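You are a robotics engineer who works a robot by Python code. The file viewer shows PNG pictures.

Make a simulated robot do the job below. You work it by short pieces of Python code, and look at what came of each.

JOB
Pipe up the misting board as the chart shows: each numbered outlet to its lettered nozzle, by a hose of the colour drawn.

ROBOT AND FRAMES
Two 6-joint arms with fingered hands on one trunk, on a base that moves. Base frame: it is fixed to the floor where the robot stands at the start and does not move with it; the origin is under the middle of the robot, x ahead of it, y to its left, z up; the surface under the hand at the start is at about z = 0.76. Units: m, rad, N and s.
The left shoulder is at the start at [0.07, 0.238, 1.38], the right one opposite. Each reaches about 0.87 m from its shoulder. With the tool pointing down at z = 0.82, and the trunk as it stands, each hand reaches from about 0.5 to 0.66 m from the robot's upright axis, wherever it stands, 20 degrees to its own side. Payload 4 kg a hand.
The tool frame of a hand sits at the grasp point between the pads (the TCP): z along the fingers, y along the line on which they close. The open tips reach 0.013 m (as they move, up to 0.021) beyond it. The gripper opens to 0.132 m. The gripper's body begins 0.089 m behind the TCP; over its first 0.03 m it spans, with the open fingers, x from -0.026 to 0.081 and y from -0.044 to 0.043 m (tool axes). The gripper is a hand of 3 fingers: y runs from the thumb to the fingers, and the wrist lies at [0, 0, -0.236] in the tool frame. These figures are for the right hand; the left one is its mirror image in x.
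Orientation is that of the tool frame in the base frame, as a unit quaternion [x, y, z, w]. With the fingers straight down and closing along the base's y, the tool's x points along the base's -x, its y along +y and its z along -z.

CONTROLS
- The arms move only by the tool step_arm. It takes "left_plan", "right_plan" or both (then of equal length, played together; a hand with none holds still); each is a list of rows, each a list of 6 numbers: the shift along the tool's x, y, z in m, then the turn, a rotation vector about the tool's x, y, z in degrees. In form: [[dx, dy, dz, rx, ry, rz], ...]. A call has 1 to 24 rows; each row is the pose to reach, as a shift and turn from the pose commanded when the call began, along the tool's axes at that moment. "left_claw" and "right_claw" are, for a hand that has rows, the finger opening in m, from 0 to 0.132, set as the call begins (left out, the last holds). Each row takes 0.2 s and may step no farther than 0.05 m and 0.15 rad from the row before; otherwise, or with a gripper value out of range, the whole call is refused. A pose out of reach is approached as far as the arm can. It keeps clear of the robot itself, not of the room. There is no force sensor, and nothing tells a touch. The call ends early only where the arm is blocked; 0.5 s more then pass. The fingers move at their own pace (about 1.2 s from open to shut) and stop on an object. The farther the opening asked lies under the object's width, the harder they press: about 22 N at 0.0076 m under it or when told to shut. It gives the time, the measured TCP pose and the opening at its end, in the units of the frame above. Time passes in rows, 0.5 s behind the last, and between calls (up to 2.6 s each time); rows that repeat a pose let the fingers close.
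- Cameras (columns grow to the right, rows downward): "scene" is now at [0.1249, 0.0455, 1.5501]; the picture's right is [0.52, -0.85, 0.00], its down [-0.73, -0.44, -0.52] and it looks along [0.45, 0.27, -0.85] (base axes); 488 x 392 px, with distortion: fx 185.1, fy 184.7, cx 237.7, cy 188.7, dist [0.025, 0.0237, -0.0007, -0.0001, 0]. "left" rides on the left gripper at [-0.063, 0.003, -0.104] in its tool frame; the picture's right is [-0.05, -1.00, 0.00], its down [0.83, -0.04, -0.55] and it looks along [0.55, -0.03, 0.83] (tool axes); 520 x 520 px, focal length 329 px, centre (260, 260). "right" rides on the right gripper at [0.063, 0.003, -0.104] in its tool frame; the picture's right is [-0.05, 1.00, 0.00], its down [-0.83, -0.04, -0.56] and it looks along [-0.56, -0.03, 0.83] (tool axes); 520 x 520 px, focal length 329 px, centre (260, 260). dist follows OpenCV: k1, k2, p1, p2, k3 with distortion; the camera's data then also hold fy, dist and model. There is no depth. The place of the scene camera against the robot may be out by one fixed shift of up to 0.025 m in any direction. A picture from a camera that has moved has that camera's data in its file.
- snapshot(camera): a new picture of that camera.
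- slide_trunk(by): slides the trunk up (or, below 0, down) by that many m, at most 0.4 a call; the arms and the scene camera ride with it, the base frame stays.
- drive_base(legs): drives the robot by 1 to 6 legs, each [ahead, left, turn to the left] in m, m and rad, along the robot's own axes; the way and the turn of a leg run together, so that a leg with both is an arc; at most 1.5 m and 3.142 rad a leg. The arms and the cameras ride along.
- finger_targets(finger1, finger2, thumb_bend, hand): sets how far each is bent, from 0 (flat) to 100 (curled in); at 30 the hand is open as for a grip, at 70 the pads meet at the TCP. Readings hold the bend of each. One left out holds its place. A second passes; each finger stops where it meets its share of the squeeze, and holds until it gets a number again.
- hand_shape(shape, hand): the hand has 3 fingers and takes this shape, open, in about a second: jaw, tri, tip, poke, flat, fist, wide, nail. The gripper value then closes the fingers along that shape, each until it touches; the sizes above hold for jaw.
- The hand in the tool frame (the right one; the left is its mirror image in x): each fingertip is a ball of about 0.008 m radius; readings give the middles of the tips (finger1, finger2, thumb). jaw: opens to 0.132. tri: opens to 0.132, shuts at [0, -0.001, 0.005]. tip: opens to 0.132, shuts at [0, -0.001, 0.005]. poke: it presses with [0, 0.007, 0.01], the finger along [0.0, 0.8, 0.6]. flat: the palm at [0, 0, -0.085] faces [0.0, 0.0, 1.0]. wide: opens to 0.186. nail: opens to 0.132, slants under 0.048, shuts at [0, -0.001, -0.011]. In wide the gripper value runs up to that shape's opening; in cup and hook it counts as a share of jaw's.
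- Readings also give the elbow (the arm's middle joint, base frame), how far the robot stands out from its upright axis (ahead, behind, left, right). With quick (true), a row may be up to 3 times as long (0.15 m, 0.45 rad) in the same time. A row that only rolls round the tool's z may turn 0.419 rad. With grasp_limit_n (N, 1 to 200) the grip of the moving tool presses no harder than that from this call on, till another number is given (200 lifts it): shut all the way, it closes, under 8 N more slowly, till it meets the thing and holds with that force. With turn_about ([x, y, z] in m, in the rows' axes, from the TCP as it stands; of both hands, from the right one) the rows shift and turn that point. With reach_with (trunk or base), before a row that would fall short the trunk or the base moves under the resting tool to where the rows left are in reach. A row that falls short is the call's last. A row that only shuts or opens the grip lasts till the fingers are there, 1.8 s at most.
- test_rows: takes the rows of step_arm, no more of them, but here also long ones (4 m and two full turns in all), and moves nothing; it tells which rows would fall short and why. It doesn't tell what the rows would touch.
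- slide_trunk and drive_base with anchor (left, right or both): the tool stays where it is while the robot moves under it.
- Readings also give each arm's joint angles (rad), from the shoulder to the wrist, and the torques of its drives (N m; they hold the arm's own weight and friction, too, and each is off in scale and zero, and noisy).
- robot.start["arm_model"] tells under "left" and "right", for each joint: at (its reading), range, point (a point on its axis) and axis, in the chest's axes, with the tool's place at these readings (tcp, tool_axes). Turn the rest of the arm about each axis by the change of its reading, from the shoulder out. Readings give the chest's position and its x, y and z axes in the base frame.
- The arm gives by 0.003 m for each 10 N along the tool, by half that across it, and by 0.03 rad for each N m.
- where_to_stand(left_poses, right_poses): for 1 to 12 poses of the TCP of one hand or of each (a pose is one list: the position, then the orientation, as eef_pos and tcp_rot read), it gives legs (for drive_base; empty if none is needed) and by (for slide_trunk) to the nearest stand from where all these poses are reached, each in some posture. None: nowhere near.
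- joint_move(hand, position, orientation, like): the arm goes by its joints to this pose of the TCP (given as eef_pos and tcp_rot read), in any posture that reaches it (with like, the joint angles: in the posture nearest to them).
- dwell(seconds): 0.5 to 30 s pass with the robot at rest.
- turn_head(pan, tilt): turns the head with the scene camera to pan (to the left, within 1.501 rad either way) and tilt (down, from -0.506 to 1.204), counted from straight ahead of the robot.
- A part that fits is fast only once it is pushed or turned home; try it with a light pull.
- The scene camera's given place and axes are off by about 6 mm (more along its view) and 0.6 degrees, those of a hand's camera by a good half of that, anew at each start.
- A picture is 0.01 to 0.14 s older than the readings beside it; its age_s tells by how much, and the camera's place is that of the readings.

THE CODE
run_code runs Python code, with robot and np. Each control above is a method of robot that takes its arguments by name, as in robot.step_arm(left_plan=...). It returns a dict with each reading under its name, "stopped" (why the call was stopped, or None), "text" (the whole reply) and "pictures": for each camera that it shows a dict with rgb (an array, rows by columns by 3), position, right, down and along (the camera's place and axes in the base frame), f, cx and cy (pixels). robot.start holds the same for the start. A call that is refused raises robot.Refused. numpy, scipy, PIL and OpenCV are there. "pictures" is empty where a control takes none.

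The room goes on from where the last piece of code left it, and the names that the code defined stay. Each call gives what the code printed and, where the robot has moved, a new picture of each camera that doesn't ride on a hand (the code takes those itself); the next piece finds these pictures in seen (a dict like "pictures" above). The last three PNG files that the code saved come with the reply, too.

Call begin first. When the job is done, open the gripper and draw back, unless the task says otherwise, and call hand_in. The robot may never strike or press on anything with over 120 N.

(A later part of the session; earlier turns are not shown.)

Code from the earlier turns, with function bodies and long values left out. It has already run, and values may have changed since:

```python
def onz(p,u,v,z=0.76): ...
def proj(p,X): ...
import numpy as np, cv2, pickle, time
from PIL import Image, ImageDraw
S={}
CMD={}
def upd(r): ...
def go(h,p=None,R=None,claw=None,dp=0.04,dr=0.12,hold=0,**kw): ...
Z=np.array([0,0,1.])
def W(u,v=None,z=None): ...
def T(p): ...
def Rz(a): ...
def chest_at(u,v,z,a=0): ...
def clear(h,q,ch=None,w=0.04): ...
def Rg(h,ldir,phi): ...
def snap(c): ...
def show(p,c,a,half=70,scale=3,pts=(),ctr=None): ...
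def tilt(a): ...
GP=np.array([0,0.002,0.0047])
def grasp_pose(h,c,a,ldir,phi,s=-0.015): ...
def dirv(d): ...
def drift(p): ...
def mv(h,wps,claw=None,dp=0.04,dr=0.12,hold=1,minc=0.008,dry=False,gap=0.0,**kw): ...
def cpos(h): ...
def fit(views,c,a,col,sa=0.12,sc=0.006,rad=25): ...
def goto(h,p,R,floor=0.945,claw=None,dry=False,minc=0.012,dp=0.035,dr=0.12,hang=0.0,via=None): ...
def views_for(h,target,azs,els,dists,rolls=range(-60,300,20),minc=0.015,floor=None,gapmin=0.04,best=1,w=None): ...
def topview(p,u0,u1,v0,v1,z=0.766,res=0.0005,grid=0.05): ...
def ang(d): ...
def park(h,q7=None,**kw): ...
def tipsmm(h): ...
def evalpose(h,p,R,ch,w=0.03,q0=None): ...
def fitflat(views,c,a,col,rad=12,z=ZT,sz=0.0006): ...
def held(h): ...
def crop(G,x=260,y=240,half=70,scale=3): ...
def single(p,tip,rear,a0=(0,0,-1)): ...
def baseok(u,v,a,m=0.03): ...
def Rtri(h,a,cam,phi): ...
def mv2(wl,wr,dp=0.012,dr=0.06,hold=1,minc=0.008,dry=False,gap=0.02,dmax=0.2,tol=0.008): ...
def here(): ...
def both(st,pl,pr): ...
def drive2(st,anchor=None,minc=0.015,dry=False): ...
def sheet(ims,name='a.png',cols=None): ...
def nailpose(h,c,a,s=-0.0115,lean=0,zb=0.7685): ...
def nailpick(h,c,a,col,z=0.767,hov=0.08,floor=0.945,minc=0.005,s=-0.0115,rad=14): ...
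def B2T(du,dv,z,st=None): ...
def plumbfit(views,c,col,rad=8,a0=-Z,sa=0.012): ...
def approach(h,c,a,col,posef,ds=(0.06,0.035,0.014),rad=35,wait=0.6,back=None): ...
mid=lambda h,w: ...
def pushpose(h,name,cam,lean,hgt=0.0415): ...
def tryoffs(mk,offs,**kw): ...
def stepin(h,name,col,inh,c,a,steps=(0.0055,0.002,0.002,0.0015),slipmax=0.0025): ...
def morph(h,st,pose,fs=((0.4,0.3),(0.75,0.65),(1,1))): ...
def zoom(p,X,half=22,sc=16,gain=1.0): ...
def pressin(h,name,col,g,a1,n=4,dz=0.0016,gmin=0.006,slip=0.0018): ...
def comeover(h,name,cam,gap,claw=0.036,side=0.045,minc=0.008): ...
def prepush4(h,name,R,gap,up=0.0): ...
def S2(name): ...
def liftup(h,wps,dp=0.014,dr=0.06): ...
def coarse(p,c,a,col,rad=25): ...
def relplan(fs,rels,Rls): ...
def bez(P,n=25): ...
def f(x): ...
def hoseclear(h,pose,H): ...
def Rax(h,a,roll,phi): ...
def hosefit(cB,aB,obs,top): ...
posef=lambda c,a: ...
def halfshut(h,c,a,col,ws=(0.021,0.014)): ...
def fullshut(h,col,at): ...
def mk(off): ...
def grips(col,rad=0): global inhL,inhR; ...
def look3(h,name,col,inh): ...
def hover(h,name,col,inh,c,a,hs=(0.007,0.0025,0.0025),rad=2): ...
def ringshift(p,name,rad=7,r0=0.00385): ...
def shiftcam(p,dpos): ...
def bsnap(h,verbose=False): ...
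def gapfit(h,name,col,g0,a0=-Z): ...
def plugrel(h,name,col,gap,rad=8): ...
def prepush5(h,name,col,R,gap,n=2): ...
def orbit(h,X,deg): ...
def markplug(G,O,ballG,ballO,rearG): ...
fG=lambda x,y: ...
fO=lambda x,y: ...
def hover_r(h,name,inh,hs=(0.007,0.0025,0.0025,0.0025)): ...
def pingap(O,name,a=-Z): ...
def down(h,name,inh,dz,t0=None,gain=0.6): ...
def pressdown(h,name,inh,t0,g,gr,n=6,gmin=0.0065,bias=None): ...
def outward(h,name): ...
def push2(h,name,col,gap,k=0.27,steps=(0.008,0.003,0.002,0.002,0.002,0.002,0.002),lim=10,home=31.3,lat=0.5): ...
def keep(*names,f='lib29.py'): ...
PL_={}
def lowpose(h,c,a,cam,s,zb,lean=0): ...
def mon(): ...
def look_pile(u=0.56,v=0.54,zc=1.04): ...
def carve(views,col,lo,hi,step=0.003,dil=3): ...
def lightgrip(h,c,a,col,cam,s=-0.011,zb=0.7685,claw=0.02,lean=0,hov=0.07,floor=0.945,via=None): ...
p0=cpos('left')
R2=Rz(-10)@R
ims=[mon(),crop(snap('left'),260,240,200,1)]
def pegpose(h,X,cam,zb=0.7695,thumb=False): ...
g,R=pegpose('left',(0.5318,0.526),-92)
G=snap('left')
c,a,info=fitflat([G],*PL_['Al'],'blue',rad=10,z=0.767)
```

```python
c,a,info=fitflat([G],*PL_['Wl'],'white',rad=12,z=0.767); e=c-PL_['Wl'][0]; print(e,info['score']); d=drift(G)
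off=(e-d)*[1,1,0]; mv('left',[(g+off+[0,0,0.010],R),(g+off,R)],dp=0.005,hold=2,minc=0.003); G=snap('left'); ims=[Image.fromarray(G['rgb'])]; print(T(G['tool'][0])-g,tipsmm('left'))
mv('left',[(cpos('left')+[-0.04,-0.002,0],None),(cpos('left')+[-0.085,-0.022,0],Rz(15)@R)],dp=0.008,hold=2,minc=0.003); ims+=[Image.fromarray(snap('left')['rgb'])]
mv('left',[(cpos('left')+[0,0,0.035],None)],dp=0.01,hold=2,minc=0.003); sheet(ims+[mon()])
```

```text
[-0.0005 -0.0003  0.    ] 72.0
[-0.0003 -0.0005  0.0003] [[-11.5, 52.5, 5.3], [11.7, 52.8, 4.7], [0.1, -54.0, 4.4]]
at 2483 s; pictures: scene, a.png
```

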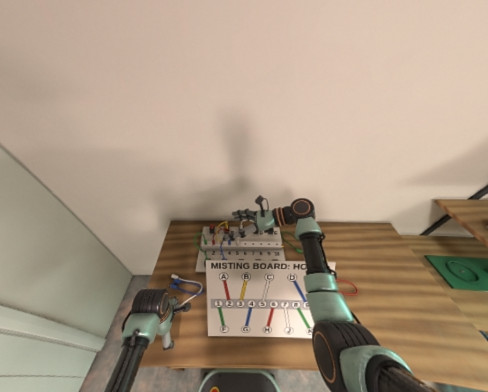

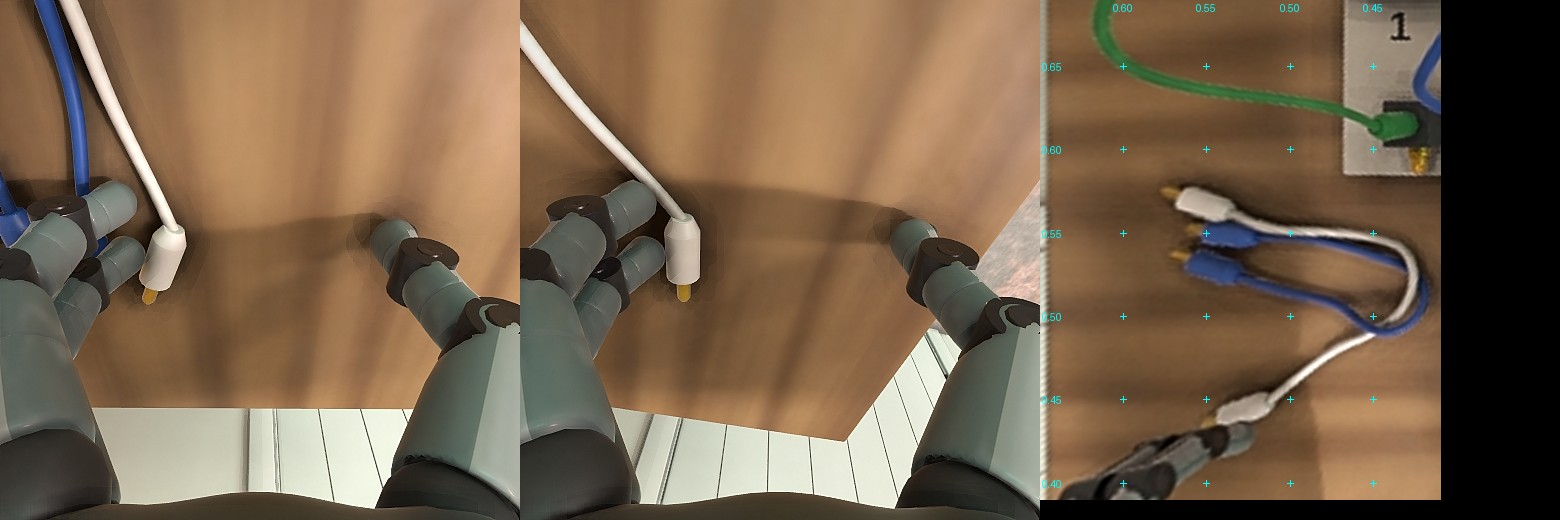

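```python
g,R=pegpose('left',(0.533,0.501),-103); mv('left',[(g+[0,0,0.035],R)],dp=0.015,hold=3,minc=0.003); G=snap('left')
topview(G,0.44,0.60,0.42,0.58,z=0.766,res=0.0003).save('a.png'); print(drift(G)); mon().save('b.png')
```

```text
[-0.0008 -0.0046  0.0005]
at 2486 s; pictures: scene, a.png, b.png
```

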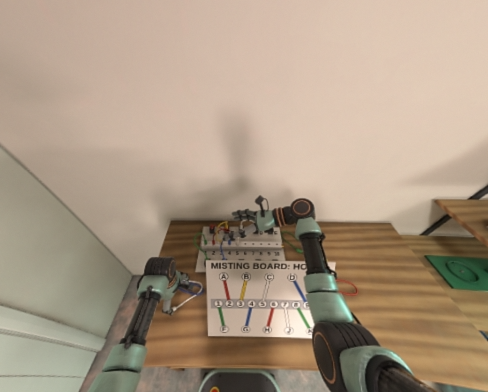

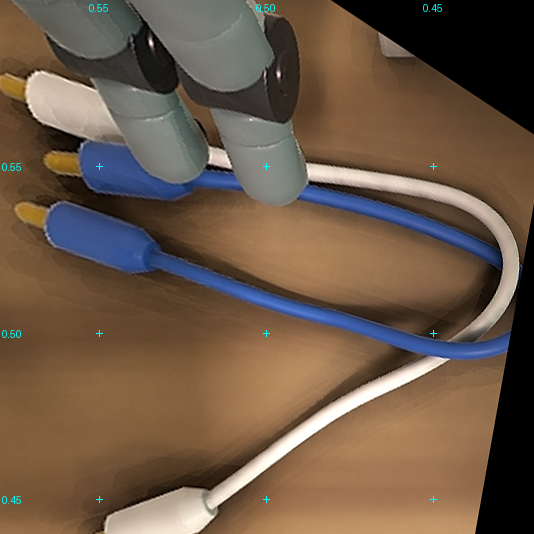

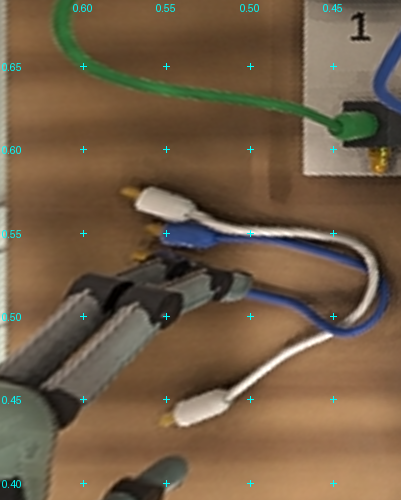

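```python
g,R=pegpose('left',(0.529,0.509),-103,zb=0.7688); off=-drift(G)*[1,1,0]
mv('left',[(g+off+[0,0,0.012],R),(g+off,R)],dp=0.005,hold=2,minc=0.003); G=snap('left'); ims=[Image.fromarray(G['rgb'])]; print(T(G['tool'][0])-g)
mv('left',[(cpos('left')+[-0.04,0.008,0],Rz(10)@R)],dp=0.007,hold=2,minc=0.003); ims+=[Image.fromarray(snap('left')['rgb'])]
mv('left',[(cpos('left')+[0.003,0,0.04],None)],dp=0.01,hold=2,minc=0.003); sheet(ims+[mon()])
```

```text
[0.0009 0.0005 0.0003]
at 2492 s; pictures: scene, a.png
```

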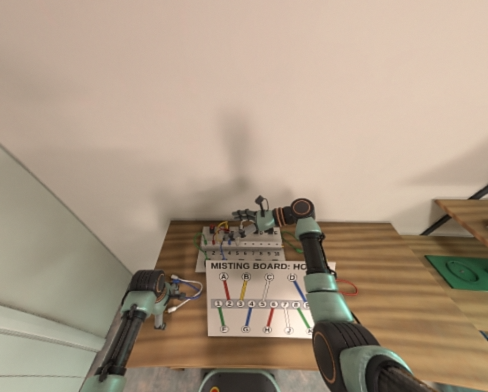

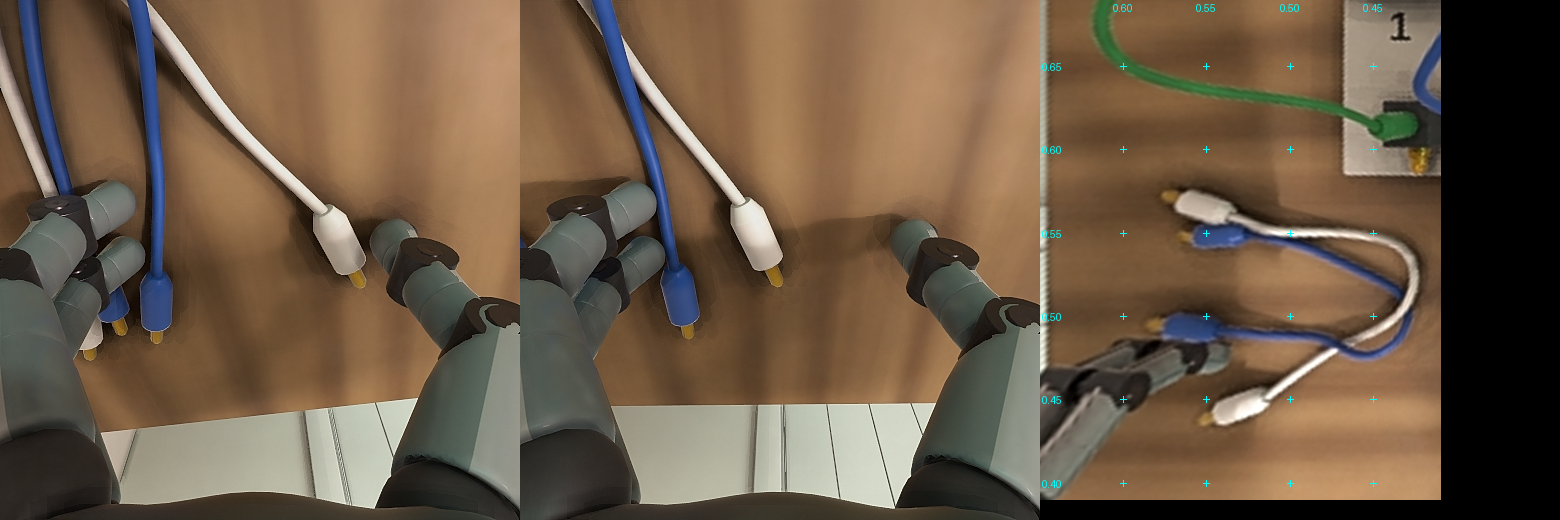

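```python
G=snap('left'); c,a,info=fitflat([G],[0.495,0.573,0.767],dirv(88),'blue',rad=25,z=0.767); print(c,ang(a),info['score']); PL_['Al']=(c,a)
g,R=nailpose('left',c,a); d0=ang(a)
PATH=[(g,R),(np.array([0.46,0.555,0.795]),Rg('left',d0+15,0)),(np.array([0.40,0.52,0.81]),Rg('left',d0+45,5)),(np.array([0.365,0.50,0.86]),Rg('left',d0+60,15)),(np.array([0.35,0.505,0.93]),Rg('left',d0+60,28)),(np.array([0.35,0.52,1.0]),Rg('left',d0+50,35))]
for st in ((0.093,0.268,1.431,0),(0.03,0.27,1.46,0),(0.0,0.27,1.44,0),(-0.03,0.29,1.42,0),(0.03,0.30,1.485,0)):
    ch=chest_at(*st[:3],np.radians(st[3])); print(st,[None if r is None else (round(r[1],2),round(r[2],3)) for r in (evalpose('left',*p,ch) for p in PATH)])
```

```text
[0.4991 0.5749 0.767 ] 83.78376262982705 48.4
(0.093, 0.268, 1.431, 0) [(np.float64(0.39), np.float64(0.096)), (np.float64(0.39), np.float64(0.083)), (np.float64(0.25), np.float64(0.054)), (np.float64(0.1), np.float64(0.046)), None, None]
(0.03, 0.27, 1.46, 0) [(np.float64(0.37), np.float64(0.096)), (np.float64(0.36), np.float64(0.083)), (np.float64(0.25), np.float64(0.054)), (np.float64(0.13), np.float64(0.046)), None, None]
(0.0, 0.27, 1.44, 0) [(np.float64(0.38), np.float64(0.096)), (np.float64(0.36), np.float64(0.083)), (np.float64(0.25), np.float64(0.054)), (np.float64(0.14), np.float64(0.046)), None, None]
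(-0.03, 0.29, 1.42, 0) [(np.float64(0.38), np.float64(0.096)), (np.float64(0.31), np.float64(0.083)), (np.float64(0.2), np.float64(0.054)), (np.float64(0.09), np.float64(0.046)), None, None]
(0.03, 0.3, 1.485, 0) [(np.float64(0.24), np.float64(0.096)), (np.float64(0.29), np.float64(0.083)), (np.float64(0.18), np.float64(0.054)), (np.float64(0.07), np.float64(0.046)), (np.float64(-0.02), np.float64(0.058)), None]
at 2495 s; pictures: none, as the robot has not moved
```

```python
PATH=[(g,R),(np.array([0.46,0.555,0.80]),Rg('left',d0+10,0)),(np.array([0.41,0.535,0.83]),Rg('left',d0+20,8)),(np.array([0.385,0.53,0.88]),Rg('left',d0+15,20)),(np.array([0.375,0.535,0.94]),Rg('left',d0,32)),(np.array([0.375,0.545,1.0]),Rg('left',d0-20,42)),(np.array([0.42,0.56,1.08]),Rg('left',30,50)),(np.array([0.52,0.56,1.15]),Rg('left',-10,58))]
for st in ((0.03,0.27,1.46,0),(0.0,0.27,1.44,0),(0.0,0.33,1.45,0),(0.0,0.33,1.45,12),(-0.03,0.30,1.42,0)):
    ch=chest_at(*st[:3],np.radians(st[3])); print(st,baseok(st[0],st[1],st[3]),[None if r is None else (float(round(r[1],2)),float(round(r[2],3))) for r in (evalpose('left',*p,ch) for p in PATH)])
```

```text
(0.03, 0.27, 1.46, 0) True [(0.37, 0.096), (0.36, 0.081), (0.25, 0.056), (0.08, 0.065), (-0.13, 0.108), None, (-0.1, 0.162), (0.18, 0.178)]
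(0.0, 0.27, 1.44, 0) True [(0.38, 0.096), (0.36, 0.081), (0.25, 0.056), (0.08, 0.065), (-0.12, 0.108), None, (-0.09, 0.162), (0.22, 0.178)]
(0.0, 0.33, 1.45, 0) True [(0.29, 0.096), (0.23, 0.081), (0.1, 0.056), (-0.08, 0.065), None, None, None, (0.2, 0.178)]
(0.0, 0.33, 1.45, 12) True [None, (0.07, 0.082), (-0.08, 0.056), None, None, None, None, (-0.01, 0.178)]
(-0.03, 0.3, 1.42, 0) True [(0.36, 0.096), (0.29, 0.081), (0.17, 0.056), (0.0, 0.065), None, None, None, (0.25, 0.178)]
at 2495 s; pictures: none, as the robot has not moved
```

```python
for st in ((0.03,0.17,1.44,0),(0.0,0.18,1.42,0),(0.02,0.20,1.44,-8),(0.0,0.15,1.41,0)):
    ch=chest_at(*st[:3],np.radians(st[3])); print(st,baseok(st[0],st[1],st[3]),[None if r is None else (float(round(r[1],2)),float(round(r[2],3))) for r in (evalpose('left',*p,ch) for p in PATH)])
```

```text
(0.03, 0.17, 1.44, 0) True [(0.51, 0.096), (0.58, 0.081), (0.52, 0.056), (0.35, 0.065), (0.27, 0.108), (0.23, 0.131), (0.07, 0.162), None]
(0.0, 0.18, 1.42, 0) True [(0.46, 0.096), (0.55, 0.081), (0.46, 0.056), (0.29, 0.065), (0.23, 0.108), (0.17, 0.131), (0.08, 0.162), None]
(0.02, 0.2, 1.44, -8) True [(0.61, 0.096), (0.67, 0.081), (0.53, 0.056), (0.32, 0.065), (0.29, 0.108), (0.25, 0.131), (0.01, 0.162), None]
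(0.0, 0.15, 1.41, 0) True [(0.45, 0.096), (0.62, 0.081), (0.45, 0.056), (0.27, 0.065), (0.26, 0.108), (0.29, 0.131), (0.08, 0.162), None]
at 2495 s; pictures: none, as the robot has not moved
```

```python
mv('left',[(cpos('left')+[0,0.02,0.06],None)],dp=0.02,hold=0); park('right',q7=-1.8); drive2((0.03,0.17,1.44,0),anchor='left')
c,a,ims=nailpick('left',*PL_['Al'],'blue'); sheet(ims+[Image.fromarray(snap('left')['rgb']).resize((420,420))],cols=3); print(held('left'),cpos('left'))
```

```text
order turn fails  0.01
order move fails  0.01
Traceback (most recent call last):
  File "code500", line 1, in <module>
    mv('left',[(cpos('left')+[0,0.02,0.06],None)],dp=0.02,hold=0); park('right',q7=-1.8); drive2((0.03,0.17,1.44,0),anchor='left')
                                                                                          ~~~~~~^^^^^^^^^^^^^^^^^^^^^^^^^^^^^^^^^^
Stop: drive refused
at 2503 s; pictures: scene
```

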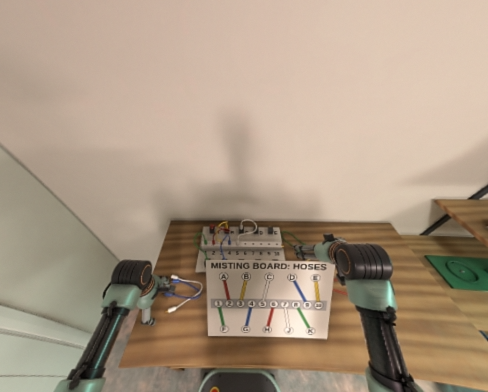

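```python
ch=chest_at(0.03,0.17,1.44,0); print(clear('right',np.array(S['right_joint angles']),ch,S['right_width']),cpos('right'))
p=cpos('right')+[0.0,-0.06,0.06]; print(mv('right',[(p,None)],dry=True)); mv('right',[(p,None)],claw=0.03,dp=0.03,hold=0)
drive2((0.03,0.17,1.44,0),anchor='left')
c,a,ims=nailpick('left',*PL_['Al'],'blue'); sheet(ims+[Image.fromarray(snap('left')['rgb']).resize((420,420))],cols=3); print(held('left'),cpos('left'))
```

```text
{'chart': np.float64(0.03472181051602349), 'wall': np.float64(0.3611136408380537), 'table': np.float64(0.33647621228254865), 'board': np.float64(0.37088681610912844), 'shelf': np.float64(0.46185494147418216)} [0.5589 0.0161 1.0558]
right err 0.0000 margin 0.14 clear 0.026 chart armgap 0.355 q [-0.14  0.64  0.    2.38  0.41 -1.5  -1.39]
True
at [ 0.029  0.17   1.439 -0.458]
plug [0.501  0.5728 0.767 ] 83.3 78.4
ball z 0.7682
[[-11.2, 10.6, -11.4], [12.0, 12.0, -11.4], [0.1, -15.3, -12.5]]
[[-11.2, 10.6, -11.4], [12.0, 12.0, -11.4], [0.1, -15.3, -12.5]]
0.027299999999999998 [0.4993 0.5613 0.7742]
at 2527 s; pictures: scene, a.png
```

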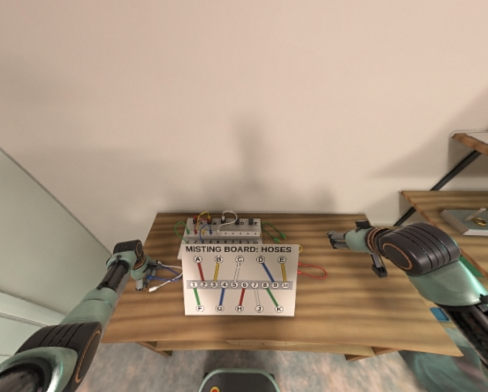

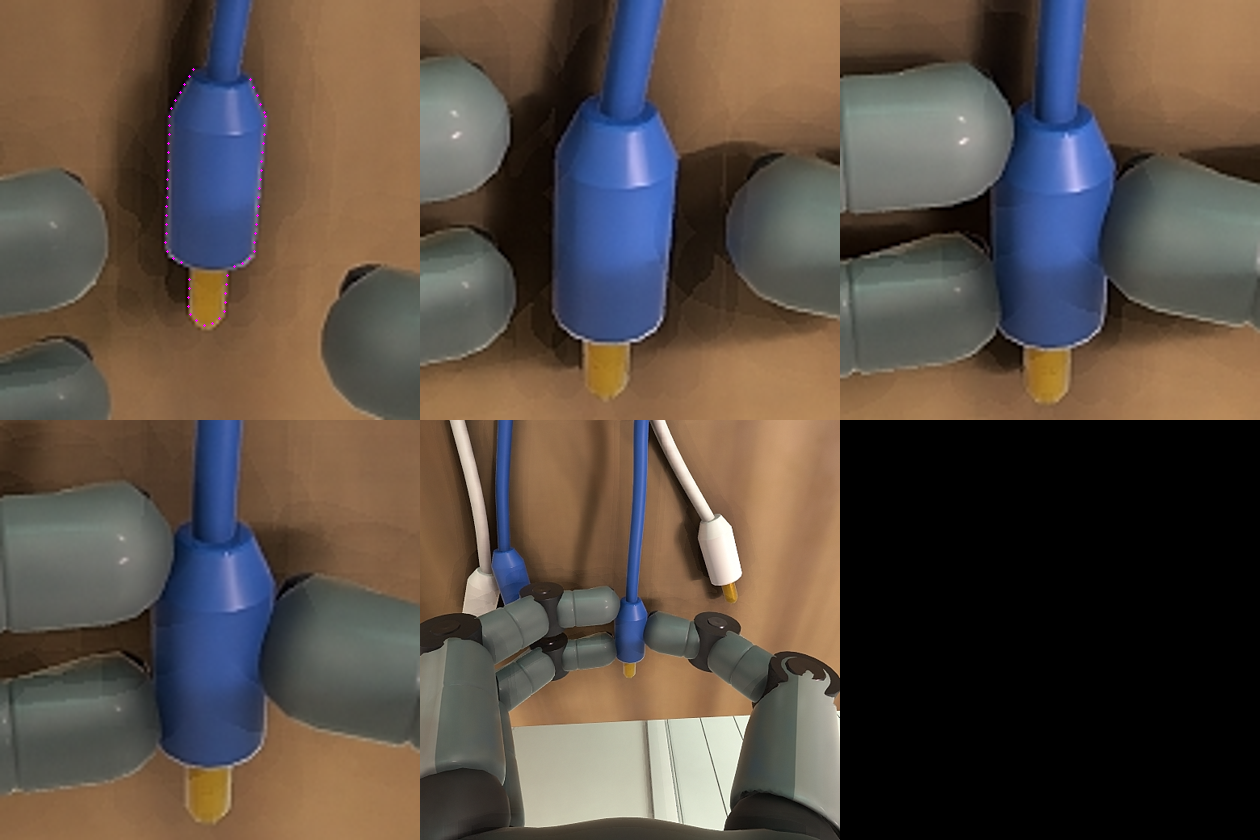

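```python
def mon2(X=(0.46,0.50,0.80),half=40):
    P=snap('scene'); m=proj(P,W(X))[0].astype(int); return [crop(P,m[0],m[1],half,200/half),Image.fromarray(snap('left')['rgb']).resize((400,400))]
ims=[]
for wp in PATH[1:4]:
    mv('left',[wp],dp=0.007,dr=0.05,hold=1,minc=0.005); print(tipsmm('left')); ims+=mon2()
    if held('left')<0.021: break
sheet(ims[::2]+ims[1::2],cols=len(ims)//2)
```

```text
[[-11.2, 10.6, -11.4], [12.0, 12.0, -11.4], [0.1, -15.3, -12.5]]
[[-11.2, 10.6, -11.4], [12.4, 10.6, -10.4], [0.1, -15.3, -12.5]]
[[-11.2, 10.6, -11.4], [12.4, 10.6, -10.4], [0.4, -15.4, -11.7]]
at 2538 s; pictures: scene, a.png
```

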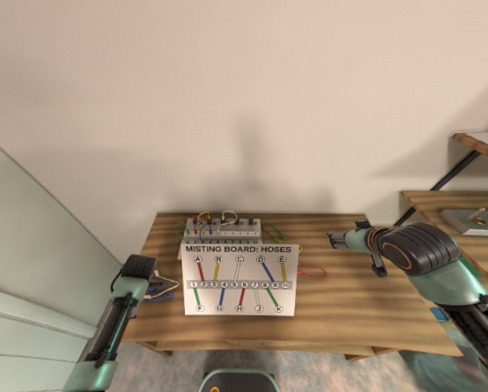

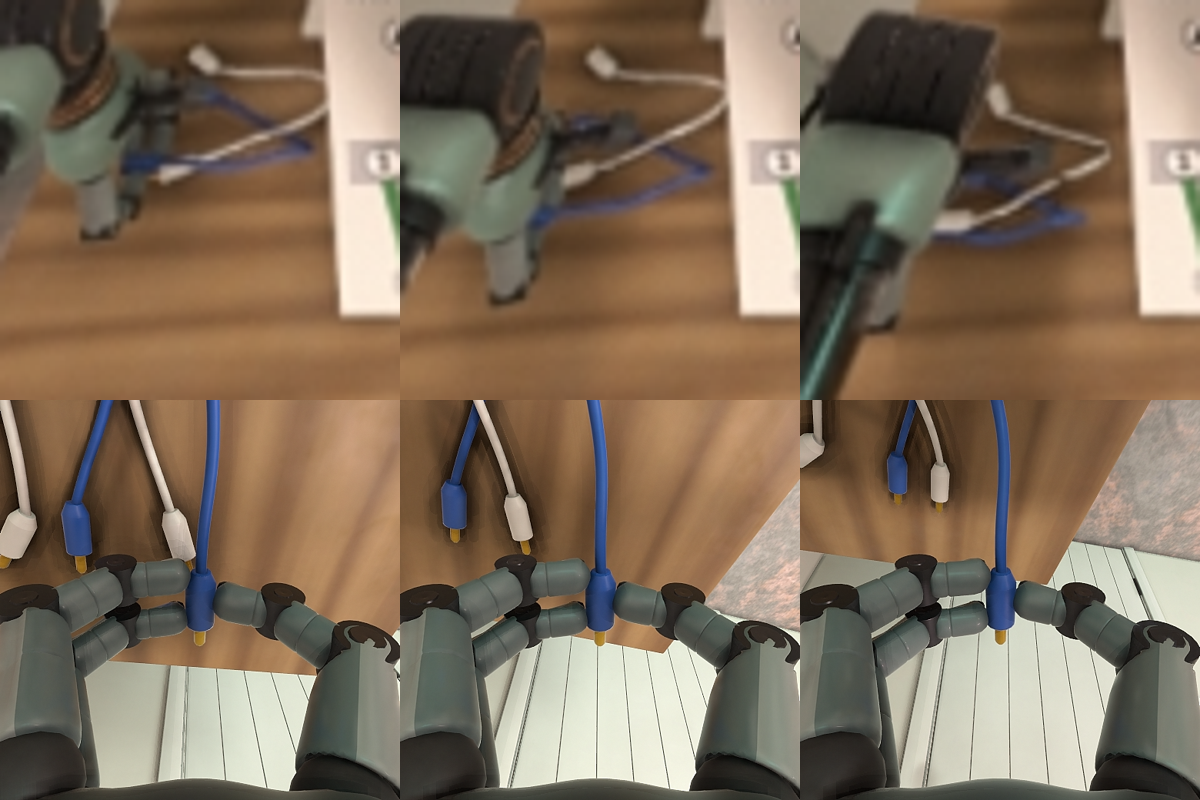

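```python
ims=[]
for wp in [(np.array([0.38,0.53,0.91]),Rg('left',d0+8,26)),PATH[4],(np.array([0.378,0.538,0.97]),Rg('left',d0-8,36))]:
    mv('left',[wp],dp=0.006,dr=0.05,hold=1,minc=0.005); print(tipsmm('left')); ims+=mon2((0.44,0.52,0.82))
    if held('left')<0.021: break
sheet(ims[::2]+ims[1::2],cols=len(ims)//2)
```

```text
[[-11.4, 12.0, -10.2], [12.1, 11.2, -10.2], [0.1, -15.3, -11.9]]
[[-11.7, 11.3, -11.9], [12.5, 10.3, -10.9], [0.1, -15.3, -11.9]]
[[-12.4, 11.5, -10.9], [12.5, 10.3, -10.9], [0.1, -15.3, -11.9]]
at 2548 s; pictures: scene, a.png
```

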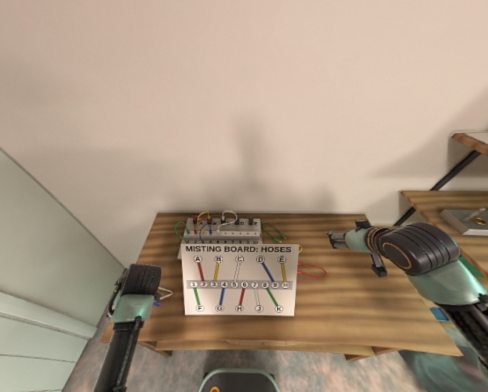

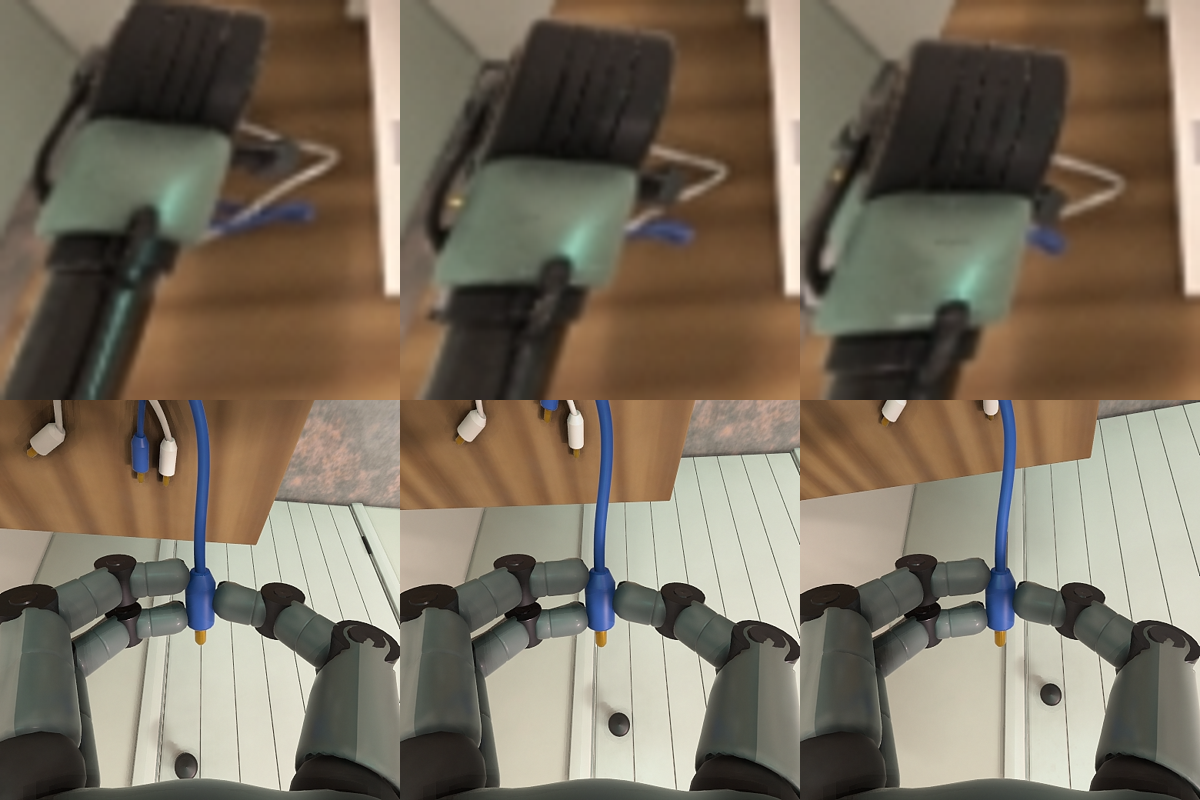

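```python
G=snap('left'); print(T(onz(G,247,10,0.767)),T(onz(G,117,18,0.767)))
vs=views_for('right',np.array([0.42,0.53,0.82]),[-125,-115,-105],[25,35,45],[0.45,0.55,0.62],floor=0.945,best=6,rolls=range(-60,80,20))
for v in vs: print({k:(round(float(v[k]),3)) for k in('az','el','d','roll','clear','gap')},v['p'])
```

```text
[0.3997 0.5805 0.767 ] [0.4976 0.5681 0.767 ]
{'az': -115.0, 'el': 25.0, 'd': 0.55, 'roll': -60.0, 'clear': 0.173, 'gap': 0.188} [0.2512 0.1821 1.0032]
{'az': -105.0, 'el': 25.0, 'd': 0.55, 'roll': -60.0, 'clear': 0.086, 'gap': 0.197} [0.3142 0.158  1.0032]
{'az': -105.0, 'el': 35.0, 'd': 0.55, 'roll': -40.0, 'clear': 0.131, 'gap': 0.134} [0.3254 0.1952 1.0691]
{'az': -125.0, 'el': 25.0, 'd': 0.62, 'roll': -60.0, 'clear': 0.279, 'gap': 0.171} [0.157  0.1647 1.0328]
{'az': -115.0, 'el': 25.0, 'd': 0.62, 'roll': -60.0, 'clear': 0.22, 'gap': 0.223} [0.2244 0.1246 1.0328]
{'az': -105.0, 'el': 25.0, 'd': 0.62, 'roll': -60.0, 'clear': 0.137, 'gap': 0.242} [0.2978 0.0968 1.0328]
at 2549 s; pictures: none, as the robot has not moved
```

```python
v=vs[1]; goto('right',v['p'],v['R'],claw=0.12,minc=0.03); go('right',hold=1); O=snap('right')
def mon3(X=(0.43,0.53,0.83),half=110):
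    O=snap('right'); m=proj(O,W(X))[0].astype(int); return crop(O,m[0],m[1],half,260/half)
sheet([Image.fromarray(O['rgb']),mon3()]); print(tipsmm('left'))
```

```text
[[-12.1, 10.7, -11.2], [11.9, 12.0, -11.6], [0.1, -15.3, -11.9]]
at 2556 s; pictures: scene, a.png
```

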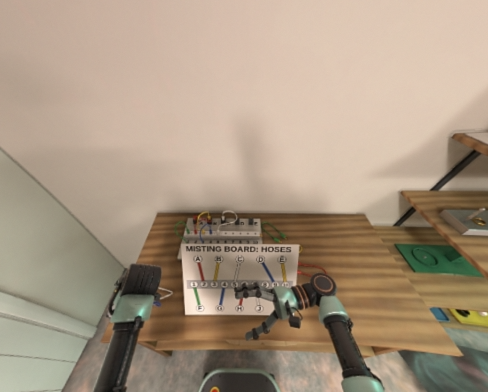

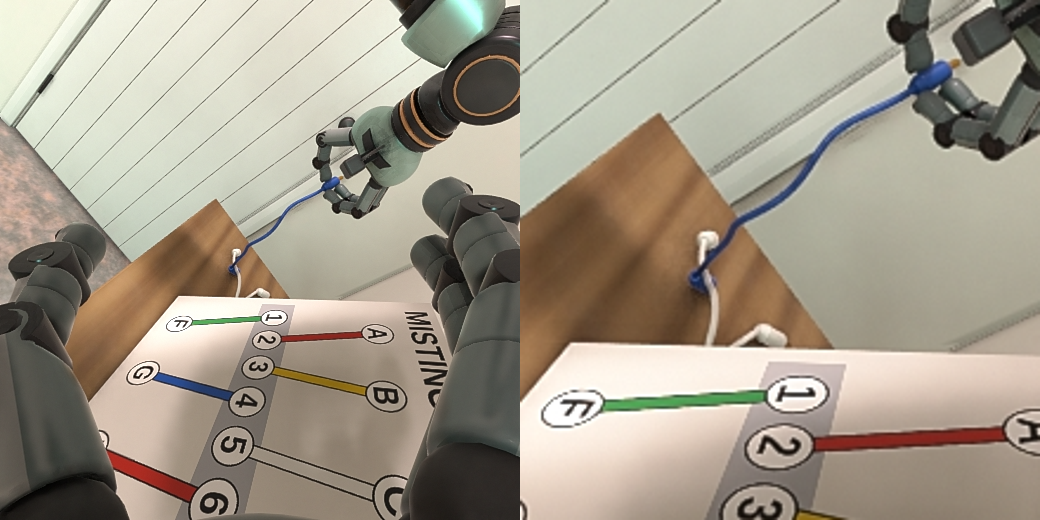

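```python
ims=[]
for wp in [(np.array([0.368,0.515,0.985]),Rg('left',d0-15,34)),(np.array([0.362,0.50,1.003]),Rg('left',d0-25,34)),(np.array([0.37,0.50,1.025]),Rg('left',d0-35,36))]:
    if not mv('left',[wp],dry=True): break
    mv('left',[wp],dp=0.006,dr=0.05,hold=2,minc=0.005); print(tipsmm('left')); ims.append(mon3((0.42,0.52,0.84),100))
    if held('left')<0.021: break
sheet(ims)
```

```text
left err 0.0000 margin 0.14 clear 0.112 chart armgap 0.167 q [-0.38 -0.12  0.    2.21 -0.64 -1.55 -0.5 ]
[[-12.1, 10.7, -11.2], [11.9, 12.0, -11.6], [0.1, -15.3, -11.9]]
left err 0.0000 margin 0.08 clear 0.116 chart armgap 0.170 q [-0.47 -0.18  0.    2.32 -0.62 -1.46 -0.71]
at 2558 s; pictures: scene, a.png
```

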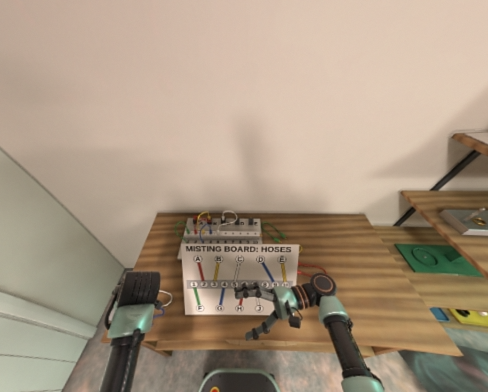

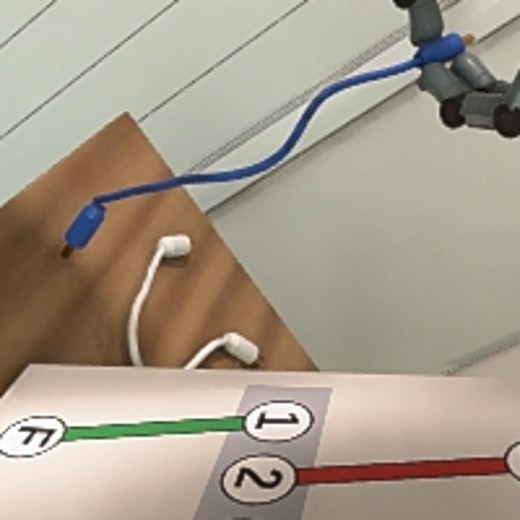

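```python
drive2((*here()[:2],1.485,here()[3])); print(cpos('left'))
WP=[(np.array([0.42,0.54,1.07]),Rg('left',45,36)),(np.array([0.49,0.54,1.12]),Rg('left',10,42)),(np.array([0.56,0.51,1.19]),Rg('left',-25,50)),(np.array([0.61,0.46,1.25]),Rg('left',-55,58))]
if mv('left',WP,dry=True):
    ims=liftup('left',WP,dp=0.016,dr=0.08); sheet(ims)
```

```text
at [ 0.029  0.171  1.486 -0.458]
[0.3698 0.5154 1.0336]
left err 0.0000 margin 0.20 clear 0.132 chart armgap 0.181 q [ 0.29  0.78  0.    1.7   1.55 -1.25 -2.4 ]
[0.42 0.54 1.07] [[-12.1, 10.7, -11.2], [11.9, 12.0, -11.6], [0.1, -15.3, -11.9]]
[0.49 0.54 1.12] [[-12.1, 10.7, -11.2], [11.9, 12.0, -11.6], [0.1, -15.3, -11.9]]
[0.56 0.51 1.19] [[-12.1, 10.7, -11.2], [11.9, 12.0, -11.6], [0.1, -15.3, -11.9]]
[0.61 0.46 1.25] [[-12.1, 10.7, -11.2], [11.9, 12.0, -11.6], [0.1, -15.3, -11.9]]
at 2572 s; pictures: scene, a.png
```

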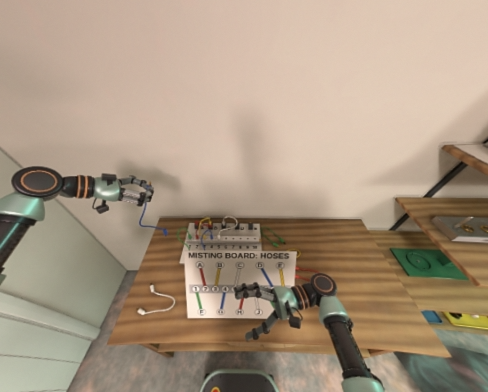

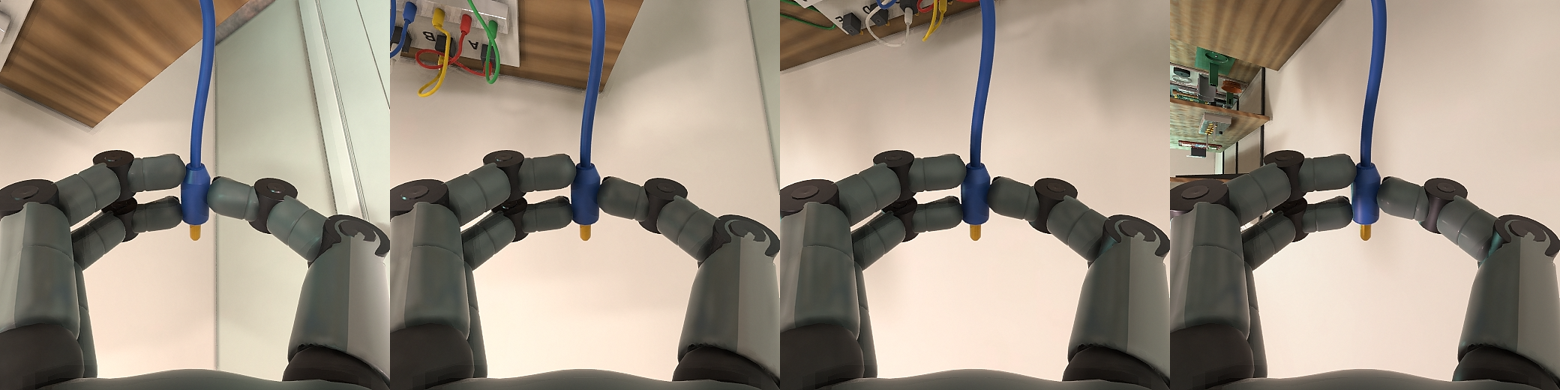

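```python
go('right',claw=0.034,hold=0); park('right',q7=-2.2,minc=0.03); drive2((0.063,0.16,1.485,0))
LD,LE=70,30; posef=lambda c,a:grasp_pose('right',c,-Z,LD,LE,-0.014); back=-dirv(LD)+[0,0,0.1]
pl=B2T(0.65,0.03,1.275); Rl=Rg('left',-68,60)
g,R=posef(pl+[0.02,-0.03,-0.235],-Z); goto('right',g+0.10*back,R,claw=0.034)
wps=[(pl,Rl)]; mv('left',wps,dry=True)
mv('left',wps,dp=0.018,dr=0.06,hold=2); upd(robot.dwell(seconds=1.0)); print(tipsmm('left'))
GL=snap('left'); GR=snap('right'); sheet([Image.fromarray(GL['rgb']),Image.fromarray(GR['rgb'])])
```

```text
at [ 0.062  0.164  1.487 -0.286]
left err 0.0000 margin 0.30 clear 0.124 wall armgap 0.167 q [ 0.66 -0.05  0.    1.48  0.88 -1.56 -2.47]
[[-12.1, 10.7, -11.2], [11.9, 12.0, -11.6], [0.1, -15.3, -11.9]]
at 2595 s; pictures: scene, a.png
```

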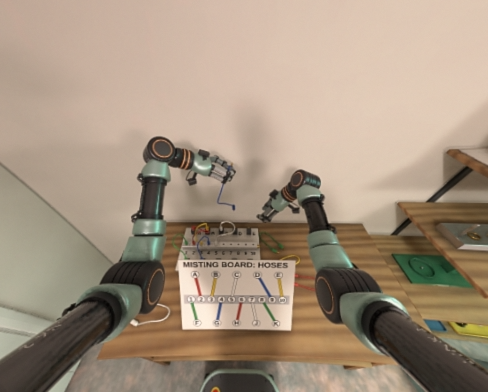

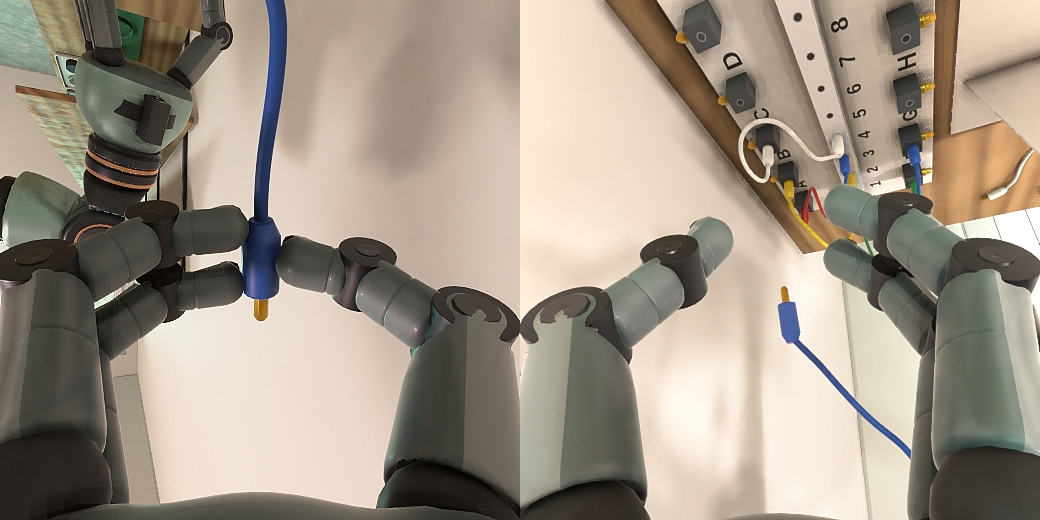

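```python
P=snap('scene'); c0,a0=single(GR,(264,286),(273,343)); c,a,info=fit([GR],c0,a0,'blue',rad=4,sa=0.3,sc=0.02); print(c,a,tilt(a),info['score'],c-pl)
mv('right',[(cpos('right')+[-0.03,0.03,0.02],None)],dp=0.02,hold=3); GR2=snap('right'); c,a,info=fit([GR,GR2],c,a,'blue',rad=25,sa=0.3,sc=0.02); print(c,a,tilt(a),info['score'],c-pl)
def Rtake(h,a,ld,le):
    """taker's attitude: pointing toward ld, leaning le from the plug's axis"""
    return Rtri(h,a,ld+180,-le)
for ld,le in ((70,25),(70,30),(76,28)):
    R=Rtake('right',a,ld,le); both(tuple(np.round(here(),3).tolist()),(pl,Rl),(c-0.014*a-T(R@GP),R))
sheet([show(GR,c,a,65,4),show(GR2,c,a,65,4),Image.fromarray(GR2['rgb'])])
```

```text
[0.7444 0.1862 1.0491] [ 0.081  -0.1376 -0.9872] (np.float64(9.2), np.float64(-60.0)) 51.4 [ 0.0321 -0.0041 -0.2259]
[0.7357 0.182  1.0501] [ 0.0706 -0.1444 -0.987 ] (np.float64(9.3), np.float64(-64.0)) 3.0 [ 0.0234 -0.0083 -0.2249]
(0.062, 0.164, 1.485, -0.286) True L ([0.66, -0.05, 0.0, 1.46, 0.89, -1.55, -2.47], 0.3, 0.124, 'wall') R ([0.89, -0.34, 0.0, 0.66, -0.01, -1.3, -2.57], 0.05, 0.099, 'wall') gap -0.001 d 0.208
(0.062, 0.164, 1.485, -0.286) True L ([0.66, -0.05, 0.0, 1.46, 0.89, -1.55, -2.47], 0.3, 0.124, 'wall') R ([0.82, -0.32, 0.0, 0.76, 0.08, -1.3, -2.63], 0.06, 0.101, 'wall') gap 0.018 d 0.208
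(0.062, 0.164, 1.485, -0.286) True L ([0.66, -0.05, 0.0, 1.46, 0.89, -1.55, -2.47], 0.3, 0.124, 'wall') R ([0.92, -0.31, 0.0, 0.61, 0.09, -1.29, -2.71], 0.08, 0.096, 'wall') gap 0.01 d 0.208
at 2599 s; pictures: scene, a.png
```

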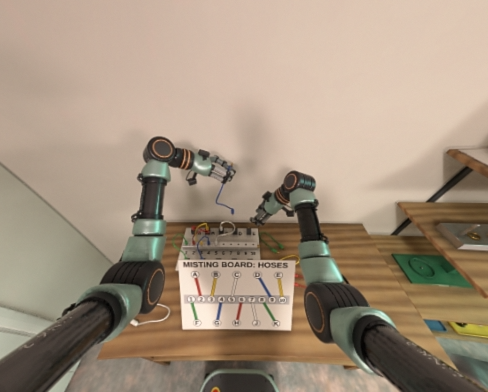

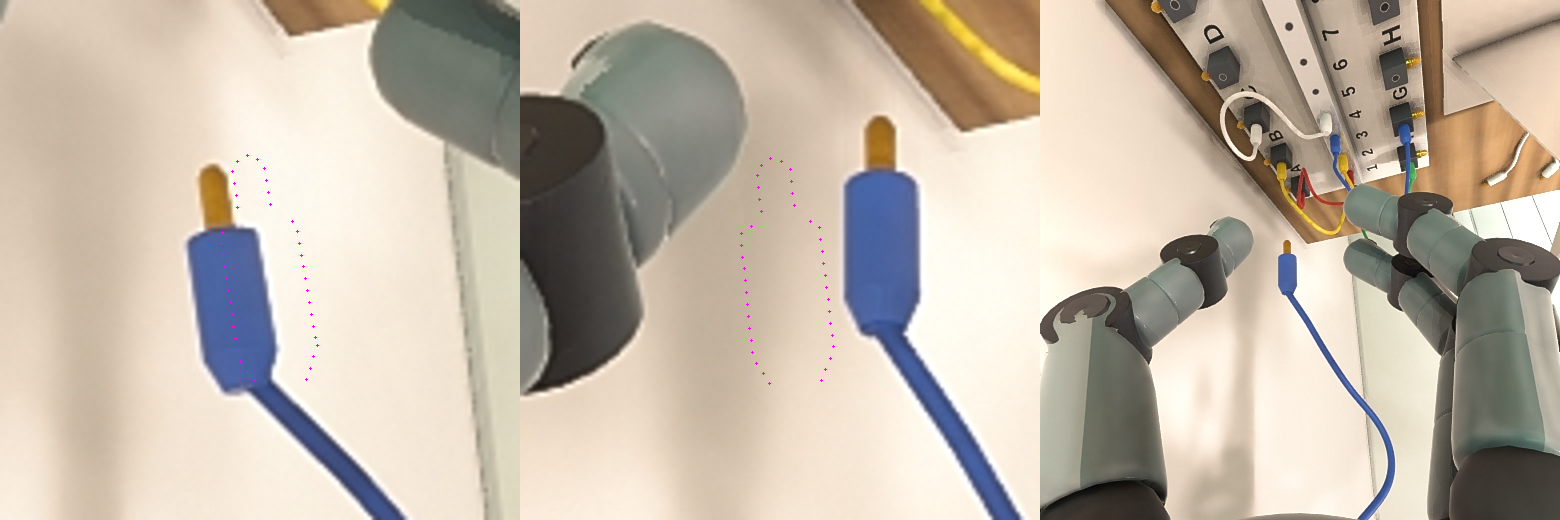

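```python
c=np.array([0.72,0.185,1.05]); ims=[]
for k in range(4):
    upd(robot.dwell(seconds=1.3)); O=snap('right'); c,_=coarse(O,c,-Z,'blue',45); c,a,info=fit([O],c,-Z,'blue',rad=4,sa=0.1,sc=0.02); print(c,a.round(2),info['score']); ims.append(show(O,c,a,65,3))
sheet(ims); print(tipsmm('left'))
```

```text
[0.7209 0.1946 1.038 ] [-0.03 -0.06 -1.  ] 52.0
[0.7205 0.1941 1.0383] [-0.02 -0.06 -1.  ] 52.6
[0.7206 0.1945 1.0381] [-0.02 -0.06 -1.  ] 52.8
[0.7209 0.195  1.0378] [-0.02 -0.07 -1.  ] 53.0
[[-12.1, 10.7, -11.2], [11.9, 12.0, -11.6], [0.1, -15.3, -11.9]]
at 2607 s; pictures: scene, a.png
```

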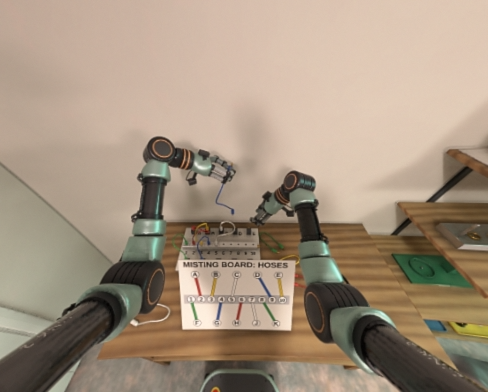

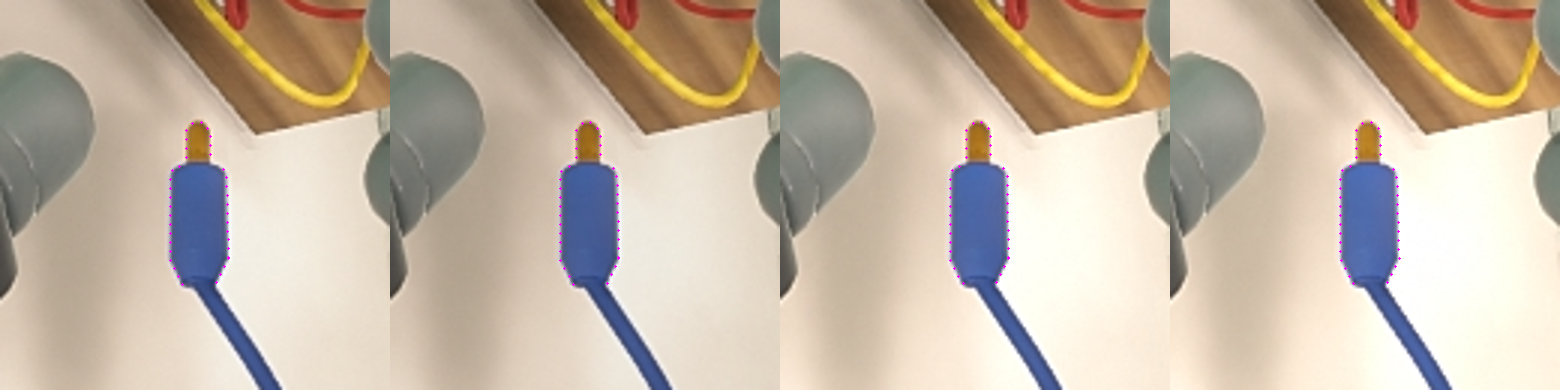

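```python
c,a,info=plumbfit([O],c,'blue',rad=0); dd=np.array([0.0,-0.028,0]); LD,LE=72,33; back=-dirv(LD)+[0,0,0.1]; PLUMB=True
both(tuple(np.round(here(),3).tolist()),(pl+dd,Rl),posef(c+dd,-Z))
mv2([(pl+dd,Rl)],[(cpos('right')+dd*0.5,None)],dp=0.005,hold=2,dmax=0.4); pl=pl+dd; upd(robot.dwell(seconds=1.5))
c,a,views,ims=approach('right',c+dd,-Z,'blue',posef,back=back,ds=(0.05,0.025,0.010),rad=35)
print(tipsmm('left')); sheet(ims+[Image.fromarray(views[-1]['rgb']).resize((390,390))])
```

```text
(0.062, 0.164, 1.485, -0.286) True L ([0.67, -0.12, 0.0, 1.45, 0.81, -1.54, -2.47], 0.23, 0.124, 'wall') R ([0.77, -0.21, 0.0, 0.8, 0.38, -1.34, -2.75], 0.16, 0.111, 'wall') gap 0.054 d 0.218
d 0.05 [0.7178 0.1621 1.0396] [ 0. -0. -1.] 67.8 in tool [-38.2   1.3  29. ] [ 0.54 -0.    0.84]
d 0.025 [0.7178 0.1586 1.0406] [ 0.01 -0.01 -1.  ] 76.7 in tool [-16.9   0.4  12.2] [ 0.55 -0.01  0.84]
d 0.01 [0.7167 0.1592 1.0417] [ 0.   -0.01 -1.  ] 80.6 in tool [-8.4  0.7  7.5] [ 0.55 -0.    0.84]
[[-12.1, 10.7, -11.2], [11.9, 12.0, -11.6], [0.1, -15.3, -11.9]]
at 2618 s; pictures: scene, a.png
```

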